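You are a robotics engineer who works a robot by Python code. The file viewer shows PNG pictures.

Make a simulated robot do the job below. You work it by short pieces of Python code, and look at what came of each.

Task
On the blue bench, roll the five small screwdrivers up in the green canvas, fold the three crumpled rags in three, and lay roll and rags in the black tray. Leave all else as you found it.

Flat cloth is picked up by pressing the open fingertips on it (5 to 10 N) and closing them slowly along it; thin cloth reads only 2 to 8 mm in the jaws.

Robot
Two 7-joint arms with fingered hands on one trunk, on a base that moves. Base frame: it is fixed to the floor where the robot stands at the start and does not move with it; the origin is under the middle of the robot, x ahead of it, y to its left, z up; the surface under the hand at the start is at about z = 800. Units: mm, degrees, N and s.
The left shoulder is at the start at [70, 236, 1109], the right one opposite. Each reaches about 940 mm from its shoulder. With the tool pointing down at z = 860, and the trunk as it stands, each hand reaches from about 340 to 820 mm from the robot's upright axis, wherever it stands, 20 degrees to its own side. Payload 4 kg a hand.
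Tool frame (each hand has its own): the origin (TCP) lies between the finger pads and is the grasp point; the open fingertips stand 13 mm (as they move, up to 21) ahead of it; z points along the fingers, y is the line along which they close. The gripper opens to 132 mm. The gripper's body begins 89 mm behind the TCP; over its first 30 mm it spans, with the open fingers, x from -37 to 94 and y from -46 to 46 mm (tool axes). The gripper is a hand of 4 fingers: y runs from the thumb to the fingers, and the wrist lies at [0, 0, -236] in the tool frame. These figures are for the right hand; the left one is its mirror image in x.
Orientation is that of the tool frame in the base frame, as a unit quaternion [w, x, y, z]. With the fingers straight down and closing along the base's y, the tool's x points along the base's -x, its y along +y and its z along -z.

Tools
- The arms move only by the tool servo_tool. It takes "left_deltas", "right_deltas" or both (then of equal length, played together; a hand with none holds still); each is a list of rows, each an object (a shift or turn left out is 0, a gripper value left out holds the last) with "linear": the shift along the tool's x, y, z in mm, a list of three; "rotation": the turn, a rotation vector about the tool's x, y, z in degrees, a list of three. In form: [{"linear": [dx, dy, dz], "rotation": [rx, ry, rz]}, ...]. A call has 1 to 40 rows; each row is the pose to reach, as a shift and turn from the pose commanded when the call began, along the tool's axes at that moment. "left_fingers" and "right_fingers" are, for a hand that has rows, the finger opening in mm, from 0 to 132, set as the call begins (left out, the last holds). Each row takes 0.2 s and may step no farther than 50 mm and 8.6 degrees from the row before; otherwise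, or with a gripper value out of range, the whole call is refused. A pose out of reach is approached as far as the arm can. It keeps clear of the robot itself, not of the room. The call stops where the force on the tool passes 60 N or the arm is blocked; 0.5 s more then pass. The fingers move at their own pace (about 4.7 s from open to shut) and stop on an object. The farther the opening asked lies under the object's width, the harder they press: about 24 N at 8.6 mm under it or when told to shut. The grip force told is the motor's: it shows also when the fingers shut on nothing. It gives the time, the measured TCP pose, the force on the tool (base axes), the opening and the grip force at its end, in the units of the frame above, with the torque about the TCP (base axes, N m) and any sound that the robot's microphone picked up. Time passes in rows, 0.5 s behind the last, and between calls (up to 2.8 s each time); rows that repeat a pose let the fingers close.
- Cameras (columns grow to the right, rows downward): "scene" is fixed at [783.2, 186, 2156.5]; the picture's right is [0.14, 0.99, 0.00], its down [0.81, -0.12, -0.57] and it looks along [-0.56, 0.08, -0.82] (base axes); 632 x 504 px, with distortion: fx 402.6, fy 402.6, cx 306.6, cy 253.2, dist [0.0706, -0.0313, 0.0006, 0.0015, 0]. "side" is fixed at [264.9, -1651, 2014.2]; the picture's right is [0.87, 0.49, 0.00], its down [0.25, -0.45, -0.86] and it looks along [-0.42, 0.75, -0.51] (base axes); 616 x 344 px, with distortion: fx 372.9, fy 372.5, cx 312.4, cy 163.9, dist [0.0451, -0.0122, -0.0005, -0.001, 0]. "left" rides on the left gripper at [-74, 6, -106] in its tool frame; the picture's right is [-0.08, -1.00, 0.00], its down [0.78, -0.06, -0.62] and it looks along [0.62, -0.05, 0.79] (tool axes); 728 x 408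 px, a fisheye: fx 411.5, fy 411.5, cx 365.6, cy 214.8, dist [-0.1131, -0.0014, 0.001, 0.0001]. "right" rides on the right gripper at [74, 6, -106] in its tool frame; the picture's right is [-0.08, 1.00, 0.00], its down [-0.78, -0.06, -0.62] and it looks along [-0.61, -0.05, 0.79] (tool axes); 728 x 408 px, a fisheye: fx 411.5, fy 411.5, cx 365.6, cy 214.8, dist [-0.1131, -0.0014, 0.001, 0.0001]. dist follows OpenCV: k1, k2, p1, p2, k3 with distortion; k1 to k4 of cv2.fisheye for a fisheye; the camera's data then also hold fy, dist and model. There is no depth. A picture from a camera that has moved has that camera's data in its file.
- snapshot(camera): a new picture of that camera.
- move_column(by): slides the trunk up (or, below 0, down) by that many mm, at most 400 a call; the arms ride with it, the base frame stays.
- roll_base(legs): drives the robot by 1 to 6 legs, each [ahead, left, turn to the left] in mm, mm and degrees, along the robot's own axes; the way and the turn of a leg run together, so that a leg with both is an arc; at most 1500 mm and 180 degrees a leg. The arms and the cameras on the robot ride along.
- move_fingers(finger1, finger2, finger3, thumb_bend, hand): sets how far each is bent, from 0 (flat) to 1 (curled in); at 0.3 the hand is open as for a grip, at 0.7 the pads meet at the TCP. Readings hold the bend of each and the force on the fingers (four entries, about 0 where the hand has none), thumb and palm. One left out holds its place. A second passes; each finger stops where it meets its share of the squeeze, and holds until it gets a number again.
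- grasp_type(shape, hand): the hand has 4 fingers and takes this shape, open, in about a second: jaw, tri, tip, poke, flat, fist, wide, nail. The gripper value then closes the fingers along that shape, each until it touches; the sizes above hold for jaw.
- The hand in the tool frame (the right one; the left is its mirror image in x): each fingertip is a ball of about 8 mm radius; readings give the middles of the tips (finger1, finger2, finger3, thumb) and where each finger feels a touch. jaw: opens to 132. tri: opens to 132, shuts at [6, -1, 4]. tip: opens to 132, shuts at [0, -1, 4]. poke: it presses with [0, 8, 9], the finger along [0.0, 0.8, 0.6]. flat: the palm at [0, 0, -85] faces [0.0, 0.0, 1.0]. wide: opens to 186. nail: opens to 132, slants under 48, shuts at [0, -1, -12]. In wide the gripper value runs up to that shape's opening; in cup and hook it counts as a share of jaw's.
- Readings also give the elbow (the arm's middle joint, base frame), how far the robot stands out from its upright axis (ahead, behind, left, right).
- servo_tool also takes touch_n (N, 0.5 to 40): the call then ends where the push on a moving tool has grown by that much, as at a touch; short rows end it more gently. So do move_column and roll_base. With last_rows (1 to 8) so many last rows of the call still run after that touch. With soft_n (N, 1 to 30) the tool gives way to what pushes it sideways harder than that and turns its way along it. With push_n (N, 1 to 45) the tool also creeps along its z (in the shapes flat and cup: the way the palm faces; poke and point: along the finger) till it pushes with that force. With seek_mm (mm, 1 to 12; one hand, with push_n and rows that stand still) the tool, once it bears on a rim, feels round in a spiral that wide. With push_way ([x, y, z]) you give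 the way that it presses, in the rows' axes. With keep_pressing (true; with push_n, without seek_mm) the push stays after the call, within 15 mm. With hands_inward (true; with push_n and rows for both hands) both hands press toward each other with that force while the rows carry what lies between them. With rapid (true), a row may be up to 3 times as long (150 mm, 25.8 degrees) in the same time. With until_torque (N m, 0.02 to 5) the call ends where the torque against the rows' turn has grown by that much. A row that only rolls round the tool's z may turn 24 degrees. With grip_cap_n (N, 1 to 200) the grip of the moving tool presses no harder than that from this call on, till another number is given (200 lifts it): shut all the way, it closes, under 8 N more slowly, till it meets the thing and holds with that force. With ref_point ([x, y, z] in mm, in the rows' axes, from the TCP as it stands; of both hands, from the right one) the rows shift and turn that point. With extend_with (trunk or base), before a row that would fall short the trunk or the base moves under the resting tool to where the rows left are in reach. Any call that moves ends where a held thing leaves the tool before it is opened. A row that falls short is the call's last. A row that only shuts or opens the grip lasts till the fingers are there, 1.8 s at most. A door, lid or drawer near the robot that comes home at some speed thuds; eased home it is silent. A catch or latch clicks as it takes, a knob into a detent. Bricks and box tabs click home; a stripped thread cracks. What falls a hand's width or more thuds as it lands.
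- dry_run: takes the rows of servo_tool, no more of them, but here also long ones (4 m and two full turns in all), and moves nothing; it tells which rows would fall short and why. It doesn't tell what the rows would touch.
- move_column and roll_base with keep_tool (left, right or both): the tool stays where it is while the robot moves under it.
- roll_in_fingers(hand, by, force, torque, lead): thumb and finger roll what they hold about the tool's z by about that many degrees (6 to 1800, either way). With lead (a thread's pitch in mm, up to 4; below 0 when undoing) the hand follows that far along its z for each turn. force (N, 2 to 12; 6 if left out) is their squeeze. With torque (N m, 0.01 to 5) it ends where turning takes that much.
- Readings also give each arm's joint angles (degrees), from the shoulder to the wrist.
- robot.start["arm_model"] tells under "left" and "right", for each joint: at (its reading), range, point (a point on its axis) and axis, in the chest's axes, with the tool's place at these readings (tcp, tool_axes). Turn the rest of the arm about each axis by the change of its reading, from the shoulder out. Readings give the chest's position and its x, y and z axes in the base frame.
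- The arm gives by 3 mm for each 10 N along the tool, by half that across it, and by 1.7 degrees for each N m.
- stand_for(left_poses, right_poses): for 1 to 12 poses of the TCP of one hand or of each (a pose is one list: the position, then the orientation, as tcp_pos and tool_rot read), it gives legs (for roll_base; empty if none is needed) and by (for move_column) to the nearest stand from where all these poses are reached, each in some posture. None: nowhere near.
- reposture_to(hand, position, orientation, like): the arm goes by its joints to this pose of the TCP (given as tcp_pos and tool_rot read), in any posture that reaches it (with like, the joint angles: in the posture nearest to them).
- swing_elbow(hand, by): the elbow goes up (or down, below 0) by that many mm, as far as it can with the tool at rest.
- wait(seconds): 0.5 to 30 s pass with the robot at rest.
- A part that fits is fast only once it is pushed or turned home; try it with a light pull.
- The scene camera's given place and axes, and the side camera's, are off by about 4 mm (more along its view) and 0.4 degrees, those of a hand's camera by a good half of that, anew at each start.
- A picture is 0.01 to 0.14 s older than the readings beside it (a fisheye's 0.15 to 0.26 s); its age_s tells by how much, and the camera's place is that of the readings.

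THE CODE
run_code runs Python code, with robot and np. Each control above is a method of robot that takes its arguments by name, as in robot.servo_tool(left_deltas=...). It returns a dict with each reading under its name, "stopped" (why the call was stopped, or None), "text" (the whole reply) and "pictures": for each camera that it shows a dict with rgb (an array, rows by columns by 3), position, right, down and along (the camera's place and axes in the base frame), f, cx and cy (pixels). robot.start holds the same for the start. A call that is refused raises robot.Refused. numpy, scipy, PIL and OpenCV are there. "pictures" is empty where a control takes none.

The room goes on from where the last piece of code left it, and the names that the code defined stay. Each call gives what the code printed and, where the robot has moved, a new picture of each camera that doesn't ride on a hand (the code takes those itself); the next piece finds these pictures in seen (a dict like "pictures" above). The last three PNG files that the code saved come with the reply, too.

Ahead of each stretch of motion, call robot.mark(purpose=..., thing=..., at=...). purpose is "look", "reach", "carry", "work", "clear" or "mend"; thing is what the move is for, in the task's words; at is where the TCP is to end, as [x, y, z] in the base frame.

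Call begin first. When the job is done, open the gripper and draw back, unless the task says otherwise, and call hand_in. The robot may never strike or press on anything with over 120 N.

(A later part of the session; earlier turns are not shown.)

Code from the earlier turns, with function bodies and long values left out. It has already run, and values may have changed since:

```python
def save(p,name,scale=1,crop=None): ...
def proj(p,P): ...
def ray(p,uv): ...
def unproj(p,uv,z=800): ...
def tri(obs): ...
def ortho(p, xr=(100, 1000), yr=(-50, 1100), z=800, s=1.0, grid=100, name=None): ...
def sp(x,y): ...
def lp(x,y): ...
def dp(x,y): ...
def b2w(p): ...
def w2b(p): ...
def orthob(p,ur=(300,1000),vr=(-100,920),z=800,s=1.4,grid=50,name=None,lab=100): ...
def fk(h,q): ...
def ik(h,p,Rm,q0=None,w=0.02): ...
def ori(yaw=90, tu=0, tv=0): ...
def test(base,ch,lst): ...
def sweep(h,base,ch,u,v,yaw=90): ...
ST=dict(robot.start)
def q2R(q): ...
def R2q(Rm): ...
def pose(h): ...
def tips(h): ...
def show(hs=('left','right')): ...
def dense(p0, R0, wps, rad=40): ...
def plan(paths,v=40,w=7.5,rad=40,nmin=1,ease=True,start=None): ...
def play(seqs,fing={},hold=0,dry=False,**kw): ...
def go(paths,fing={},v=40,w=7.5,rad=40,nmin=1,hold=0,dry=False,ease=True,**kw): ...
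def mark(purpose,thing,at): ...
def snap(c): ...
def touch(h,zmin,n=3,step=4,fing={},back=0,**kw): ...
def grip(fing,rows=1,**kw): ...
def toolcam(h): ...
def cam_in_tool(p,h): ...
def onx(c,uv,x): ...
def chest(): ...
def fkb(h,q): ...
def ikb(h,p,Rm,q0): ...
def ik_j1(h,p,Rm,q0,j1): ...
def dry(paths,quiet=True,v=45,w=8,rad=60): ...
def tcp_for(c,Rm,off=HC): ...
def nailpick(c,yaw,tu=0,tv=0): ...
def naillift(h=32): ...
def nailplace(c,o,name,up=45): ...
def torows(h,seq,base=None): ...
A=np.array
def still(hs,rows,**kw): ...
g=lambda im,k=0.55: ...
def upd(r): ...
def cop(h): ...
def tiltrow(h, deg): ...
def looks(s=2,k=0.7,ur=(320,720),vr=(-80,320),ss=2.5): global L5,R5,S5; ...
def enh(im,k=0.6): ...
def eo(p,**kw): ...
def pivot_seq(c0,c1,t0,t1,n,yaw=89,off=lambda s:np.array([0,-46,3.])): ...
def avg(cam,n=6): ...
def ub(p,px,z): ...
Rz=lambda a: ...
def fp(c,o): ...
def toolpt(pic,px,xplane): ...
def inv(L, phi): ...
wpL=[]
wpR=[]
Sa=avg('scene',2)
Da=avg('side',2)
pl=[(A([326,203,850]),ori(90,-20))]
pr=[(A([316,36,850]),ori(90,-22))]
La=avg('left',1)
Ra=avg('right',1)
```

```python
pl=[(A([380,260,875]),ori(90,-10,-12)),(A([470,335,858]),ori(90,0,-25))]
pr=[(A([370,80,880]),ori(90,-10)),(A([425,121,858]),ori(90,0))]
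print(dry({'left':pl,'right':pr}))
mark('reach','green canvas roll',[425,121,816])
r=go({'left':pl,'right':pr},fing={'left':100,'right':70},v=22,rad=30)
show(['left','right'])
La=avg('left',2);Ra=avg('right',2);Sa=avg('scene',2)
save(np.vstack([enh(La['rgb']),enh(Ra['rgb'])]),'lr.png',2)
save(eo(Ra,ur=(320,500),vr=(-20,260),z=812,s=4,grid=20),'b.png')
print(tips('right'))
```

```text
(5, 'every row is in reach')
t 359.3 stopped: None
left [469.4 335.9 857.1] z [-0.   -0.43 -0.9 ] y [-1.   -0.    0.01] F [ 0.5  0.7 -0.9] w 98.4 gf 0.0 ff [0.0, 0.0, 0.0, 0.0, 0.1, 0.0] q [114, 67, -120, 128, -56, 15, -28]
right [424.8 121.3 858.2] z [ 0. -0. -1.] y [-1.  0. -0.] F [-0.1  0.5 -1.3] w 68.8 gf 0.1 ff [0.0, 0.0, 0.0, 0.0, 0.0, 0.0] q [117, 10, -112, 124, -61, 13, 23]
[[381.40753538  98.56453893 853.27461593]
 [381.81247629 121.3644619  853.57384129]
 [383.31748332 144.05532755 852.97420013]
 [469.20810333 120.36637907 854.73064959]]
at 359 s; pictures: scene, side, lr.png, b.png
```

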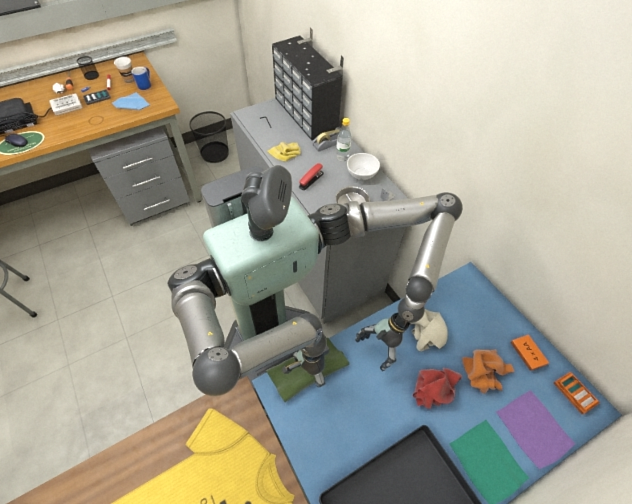

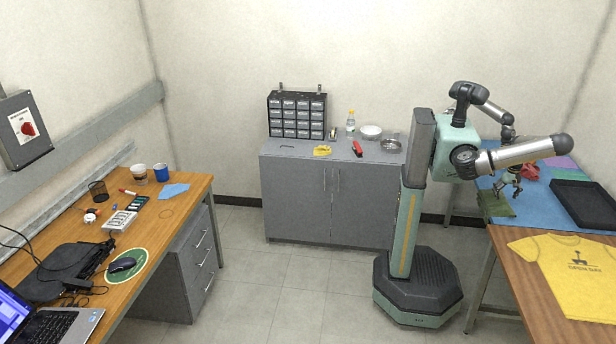

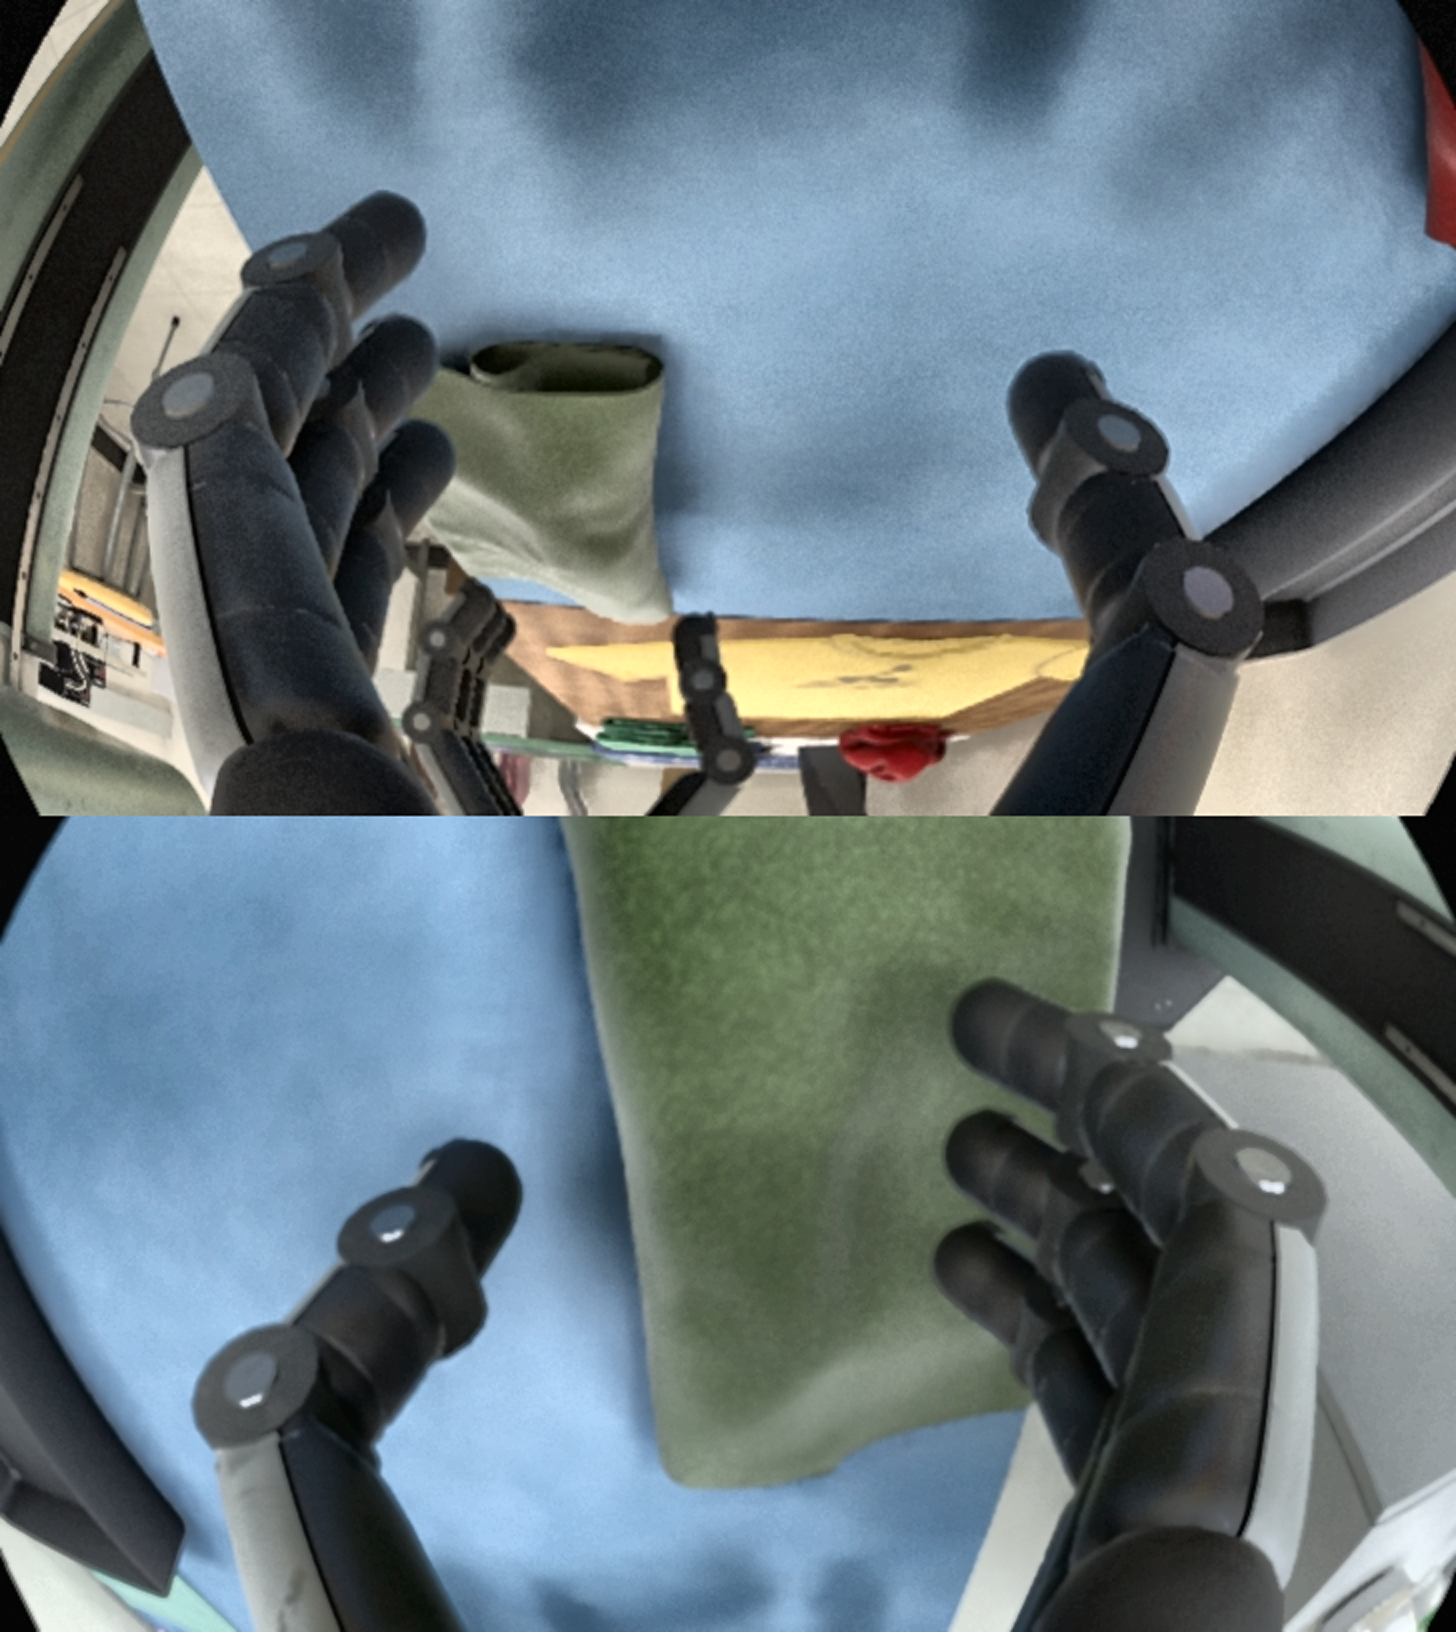

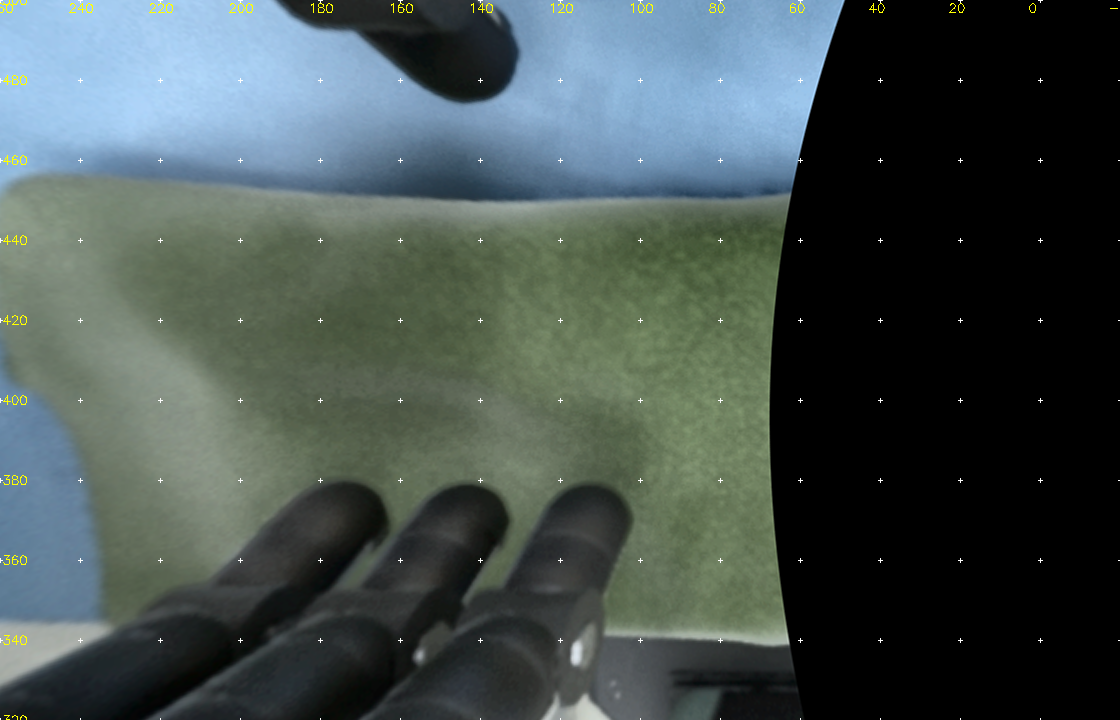

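```python
r=go({'right':[(A([424.5,121,824]),ori(90,0))]},fing={'right':68},v=9)
show(['right'])
r=touch('right',812,n=2.5,step=2.5)
show(['right']); print(cop('right'))
La=avg('left',2);Ra=avg('right',2)
save(np.vstack([enh(La['rgb']),enh(Ra['rgb'])]),'lr.png',2)
print(tips('right'))
```

```text
t 361.5 stopped: None
right [425.2 120.4 824.1] z [ 0.  0. -1.] y [-1. -0. -0.] F [-0.3  0.4 -1.3] w 68.8 gf 0.1 ff [0.1, 0.0, 0.0, 0.0, 0.0, 0.1] q [113, 9, -115, 123, -60, 8, 21]
STOP: stopped in row 4 (right hand): the force on the tool changed by as much as was asked; the commanded pose now lies on the row's line, as far along as the tool got
t 362.9 stopped: stopped in row 4 (right hand): the force on the tool changed by as much as was asked; the commanded pose now lies on the row's line, as far along as the tool got
right [425.  120.4 817.5] z [ 0.  0. -1.] y [-1. -0. -0.] F [ 0.  -0.2  0.5] w 68.4 gf 0.0 ff [0.1, 0.1, 0.0, 0.1, 0.0, 0.0] q [112, 9, -116, 123, -60, 7, 21]
(array([ 0. , -0.2,  0.5]), array([ 0.024,  0.034, -0.01 ]), array([-67.,  48.]))
[[383.45443922  97.25744264 812.60537769]
 [382.99537366 120.05642597 812.53042615]
 [383.33646916 142.85759933 812.35679592]
 [469.39395583 119.77914155 814.07253914]]
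at 363 s; pictures: scene, side, lr.png
```

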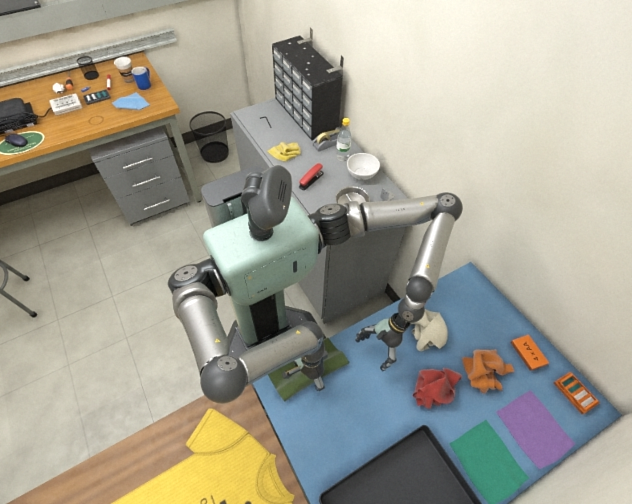

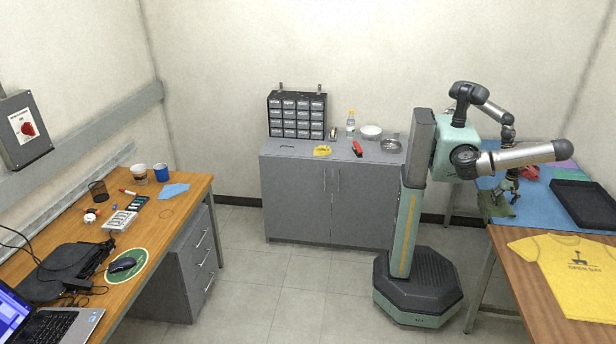

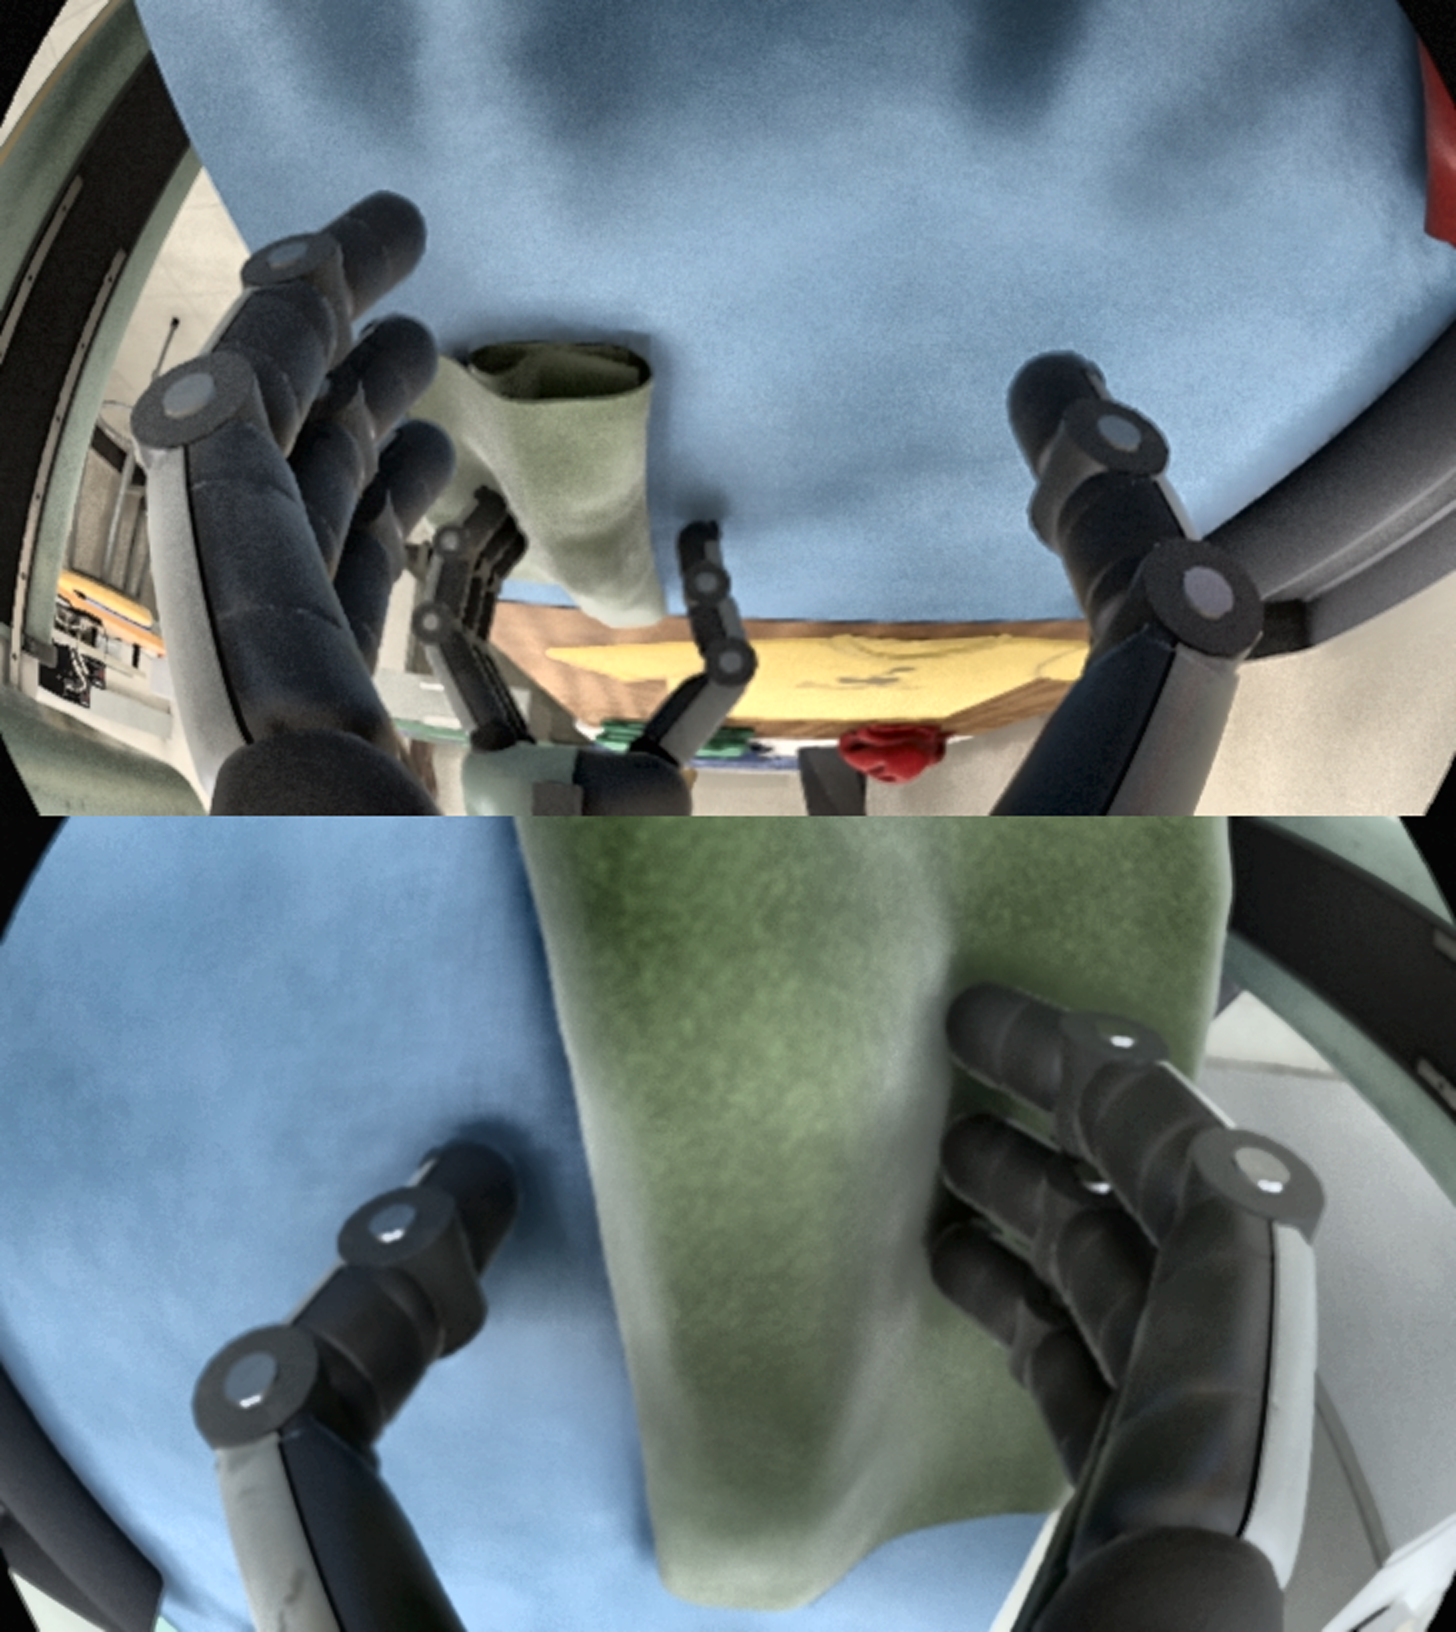

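```python
r=go({'right':[(A([423,120.5,819]),ori(90,0))]},fing={'right':0},v=3,hold=6,grip_cap_n=10)
show(['right']); print(cop('right'))
print(ST['right_bend'])
La=avg('left',2);Ra=avg('right',2)
save(np.vstack([enh(La['rgb']),enh(Ra['rgb'])]),'lr.png',2)
print(tips('right'))
```

```text
t 365.5 stopped: None
right [422.1 120.4 819.6] z [ 0.  0. -1.] y [-1.  0. -0.] F [-1.5 -0.1  2.1] w 38.8 gf 0.8 ff [0.8, 0.0, 0.0, 0.0, 0.0, 0.0] q [112, 9, -115, 123, -60, 7, 22]
(array([-1.5, -0.1,  2.1]), array([-0.001,  0.108,  0.   ]), array([-51.,  -1.]))
[0.6, 0.58, 0.59, 0.56]
[[398.51093354  97.21973483 813.23489274]
 [395.11485509 119.83540013 813.45474349]
 [397.12368805 143.3267084  813.18451042]
 [455.41260201 120.15430655 816.15474649]]
at 366 s; pictures: scene, side, lr.png
```

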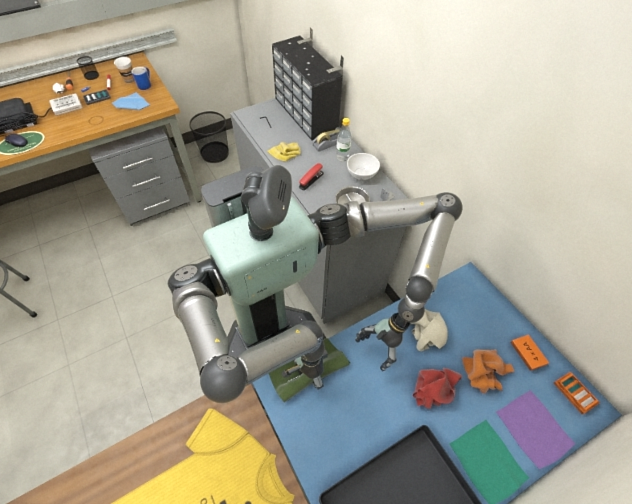

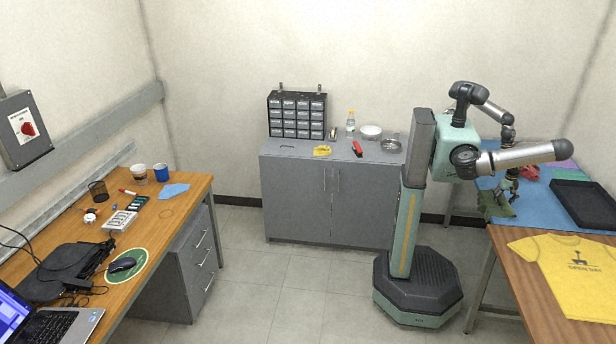

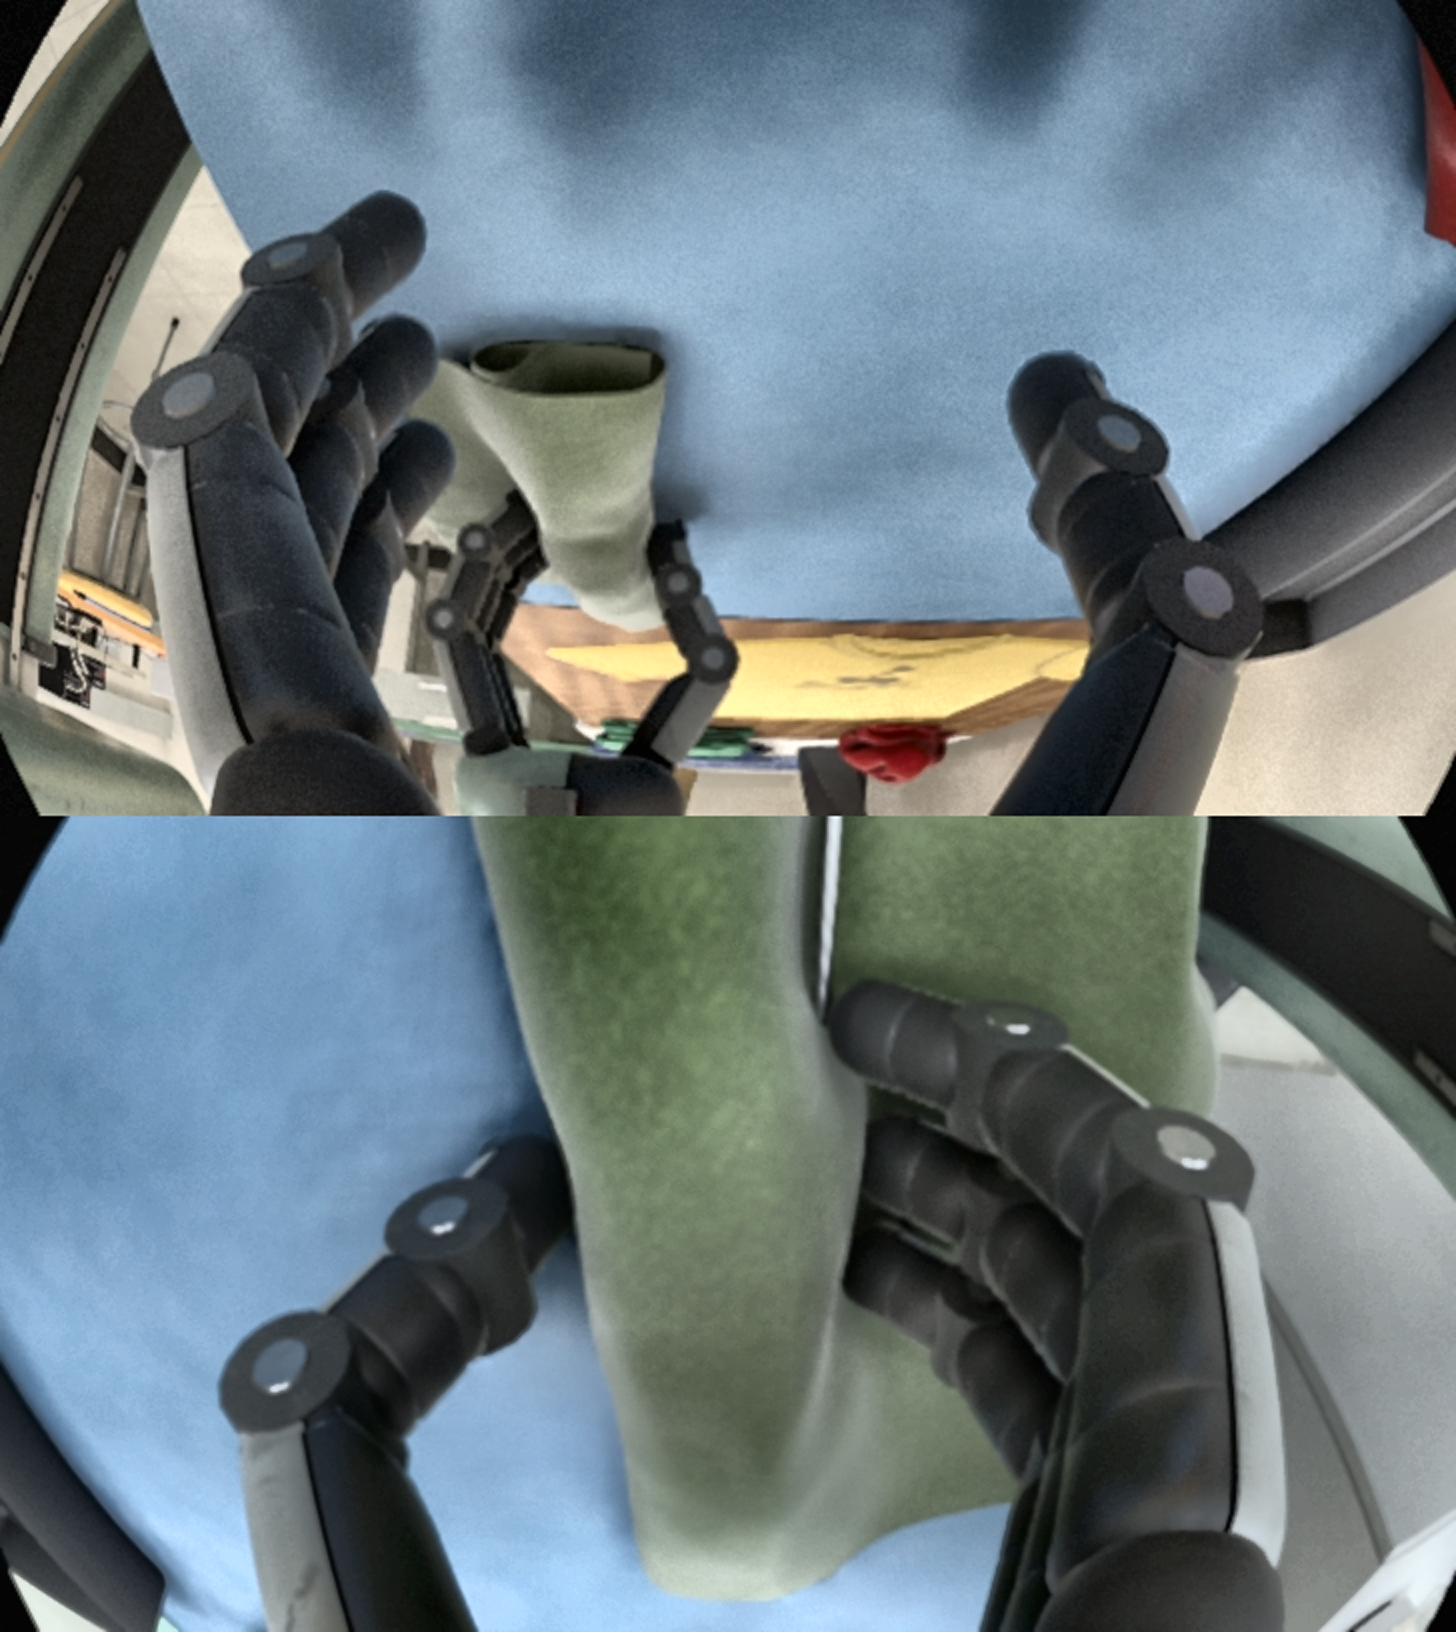

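```python
La=avg('left',2);Ra=avg('right',2);Sa=avg('scene',3);Da=avg('side',3)
save(np.vstack([enh(La['rgb']),enh(Ra['rgb'])]),'lr.png',2)
save(eo(Sa,ur=(300,500),vr=(-30,280),z=810,s=4,grid=20),'a.png')
save(Da['rgb'][170:240,470:550],'d.png',12)
print(ST['text'])
```

```text
clock: 365.5
left_tcp_pos: [316.4, 483.3, 857.2]
left_tool_rot: [0.126, 0.806, -0.55, 0.178]
left_force: [0.5, 0.5, -0.7]
left_mean force: [0.28, 0.51, -0.88]
left_moment: [-0.14, 0.05, -0.03]
left_gripper_width: 98.4
left_gripper_force: 0.1
left_shape: jaw
left_bend: [0.4, 0.4, 0.4, 0.41]
left_finger forces: [0.0, 0.1, 0.1, 0.0, 0.0, 0.1]
left_fingertips: [[-22.5, 58.5, 6.2], [-0.4, 58.4, 5.1], [23.2, 57.9, 5.9], [-0.1, -58.8, 4.2]]
left_joint angles: [114.3, 67.2, -120.4, 128.2, -56.2, 15.1, -27.7]
left_elbow: [15.1, 731.0, 1201.2]
right_tcp_pos: [350.0, 264.9, 819.6]
right_tool_rot: [-0.001, 0.824, -0.567, 0.0]
right_force: [-1.4, -0.6, 2.1]
right_mean force: [-0.33, -0.3, 0.92]
right_moment: [-0.04, 0.1, 0.0]
right_gripper_width: 38.8
right_gripper_force: 0.8
right_shape: jaw
right_bend: [0.6, 0.58, 0.59, 0.56]
right_finger forces: [0.8, 0.0, 0.0, 0.0, 0.0, 0.0]
right_fingertips: [[23.3, 23.5, 6.3], [0.7, 27.0, 6.1], [-22.8, 25.1, 6.4], [0.1, -33.3, 3.5]]
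right_touch: [[23.1, 17.6, 8.3], -, -, -]
right_joint angles: [112.3, 8.6, -115.4, 123.2, -60.0, 6.9, 21.9]
right_elbow: [470.0, 43.9, 1270.0]
right joints allow a turn about the tool's z of: [150.0, -200.0]
trunk travel left (down, up): [-630.0, 310.0]
robot x, y, heading: [4.1, 142.6, 21.2]
stands out: [490.0, 290.0, 620.0, 340.0]
chest position: [8.6, 145.1, 1150.0]
chest axes: [[0.9322, 0.362, -0.0027], [-0.362, 0.9322, -0.0014], [0.002, 0.0023, 1.0]]
at 370 s; pictures: lr.png, a.png, d.png
```

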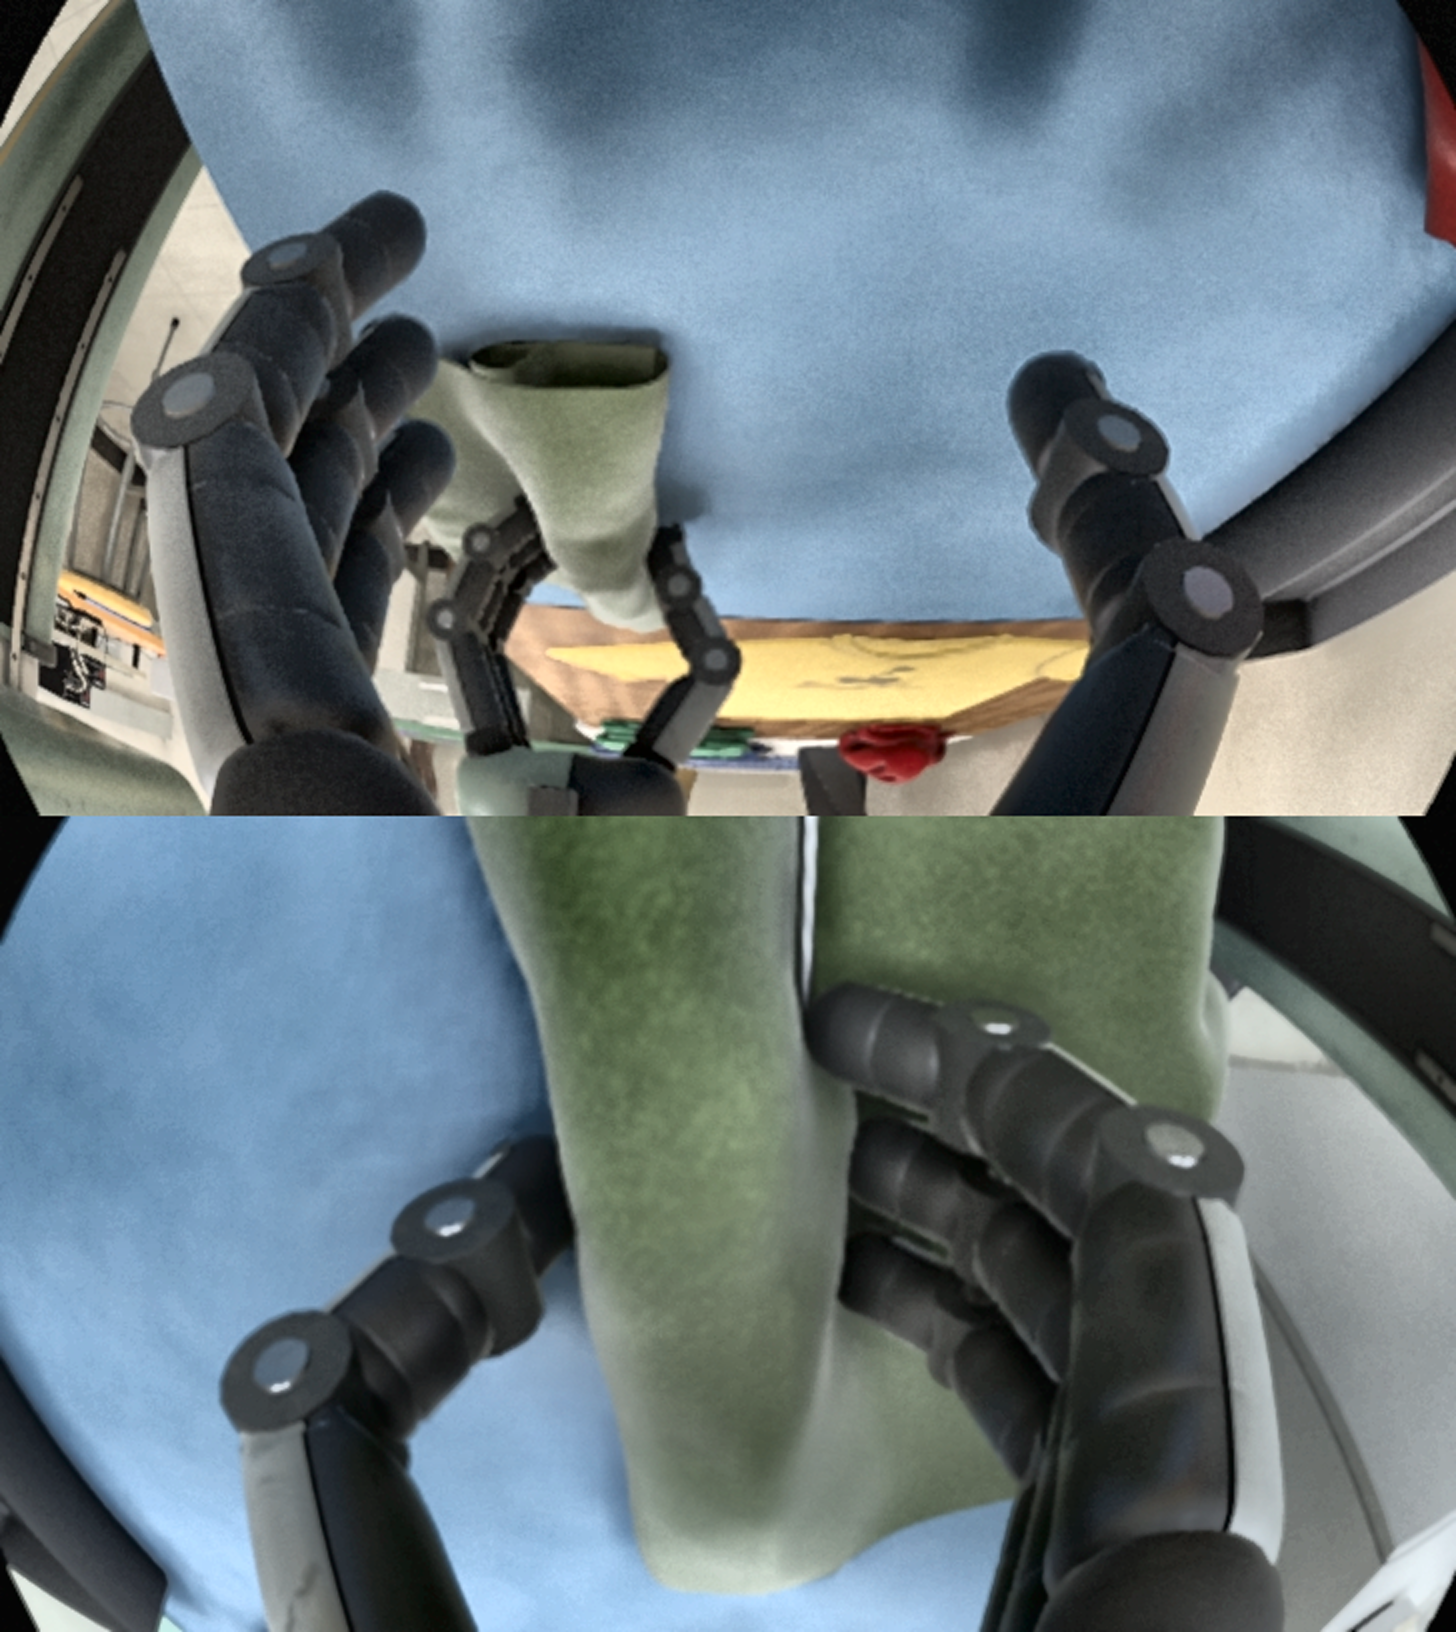

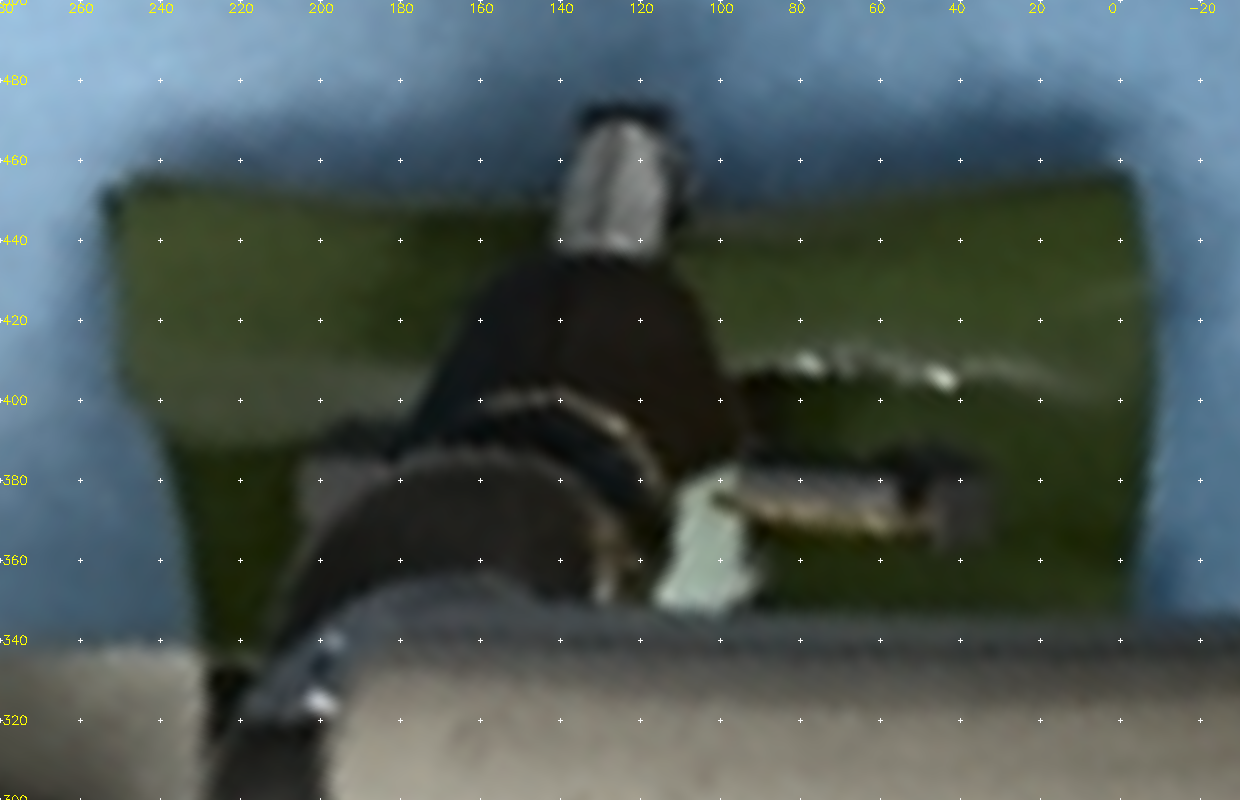

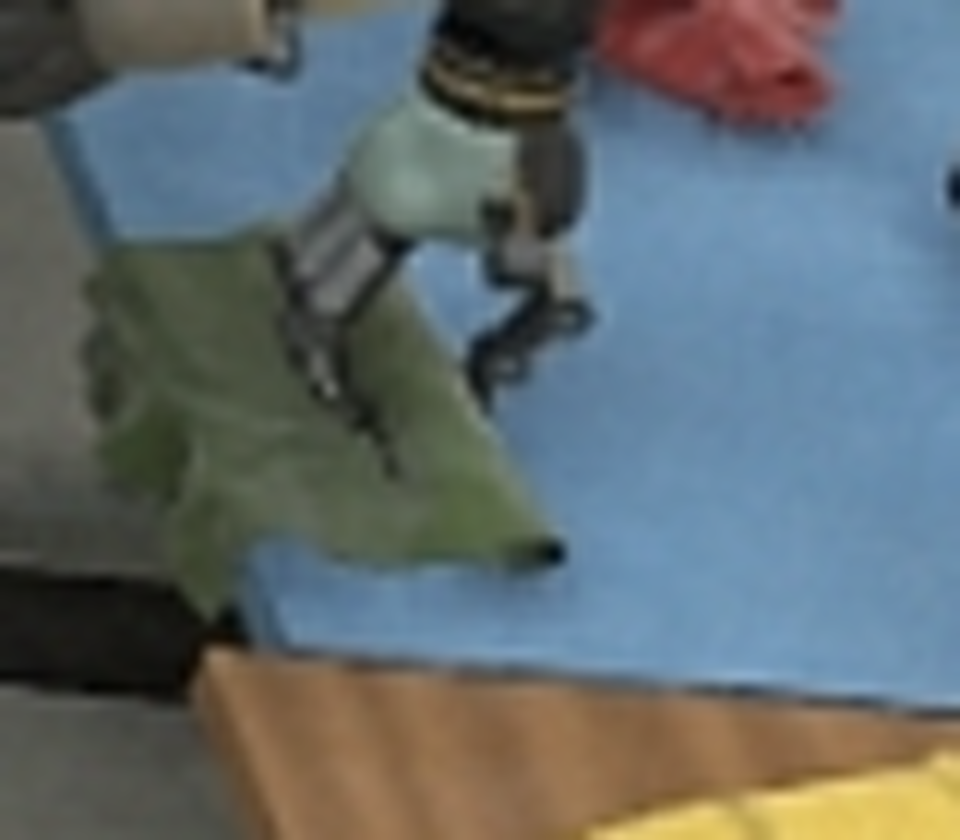

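```python
mark('work','green canvas roll',[590,121,945])
r=go({'right':[(A([424,120.5,835]),ori(90,0)),(A([440,120.5,862]),ori(90,0))]},fing={'right':0},v=6,rad=10,grip_cap_n=10)
show(['right']); print(ST['right_bend'], ST.get('right_touch'))
La=avg('left',2);Ra=avg('right',2);Da=avg('side',2)
save(np.vstack([enh(La['rgb']),enh(Ra['rgb'])]),'lr.png',2)
save(Da['rgb'][160:240,470:560],'d.png',11)
print(tips('right'))
```

```text
STOP: stopped in row 8 (right hand): the held thing left the tool; the commanded pose is now the measured one
t 371.4 stopped: stopped in row 8 (right hand): the held thing left the tool; the commanded pose is now the measured one
right [436.2 120.3 853.4] z [ 0.  0. -1.] y [-1. -0. -0.] F [ 0.  -0.2  0.1] w 18.2 gf 0.0 ff [0.0, 0.0, 0.0, 0.0, 0.0, 0.0] q [116, 10, -113, 122, -62, 12, 20]
[0.68, 0.66, 0.67, 0.64] None
[[425.18665616  97.86749855 849.75641906]
 [419.13120409 119.65262717 849.07109338]
 [422.96888069 143.96322022 848.60493496]
 [454.72634478 120.34289338 851.0305554 ]]
at 372 s; pictures: scene, side, lr.png, d.png
```

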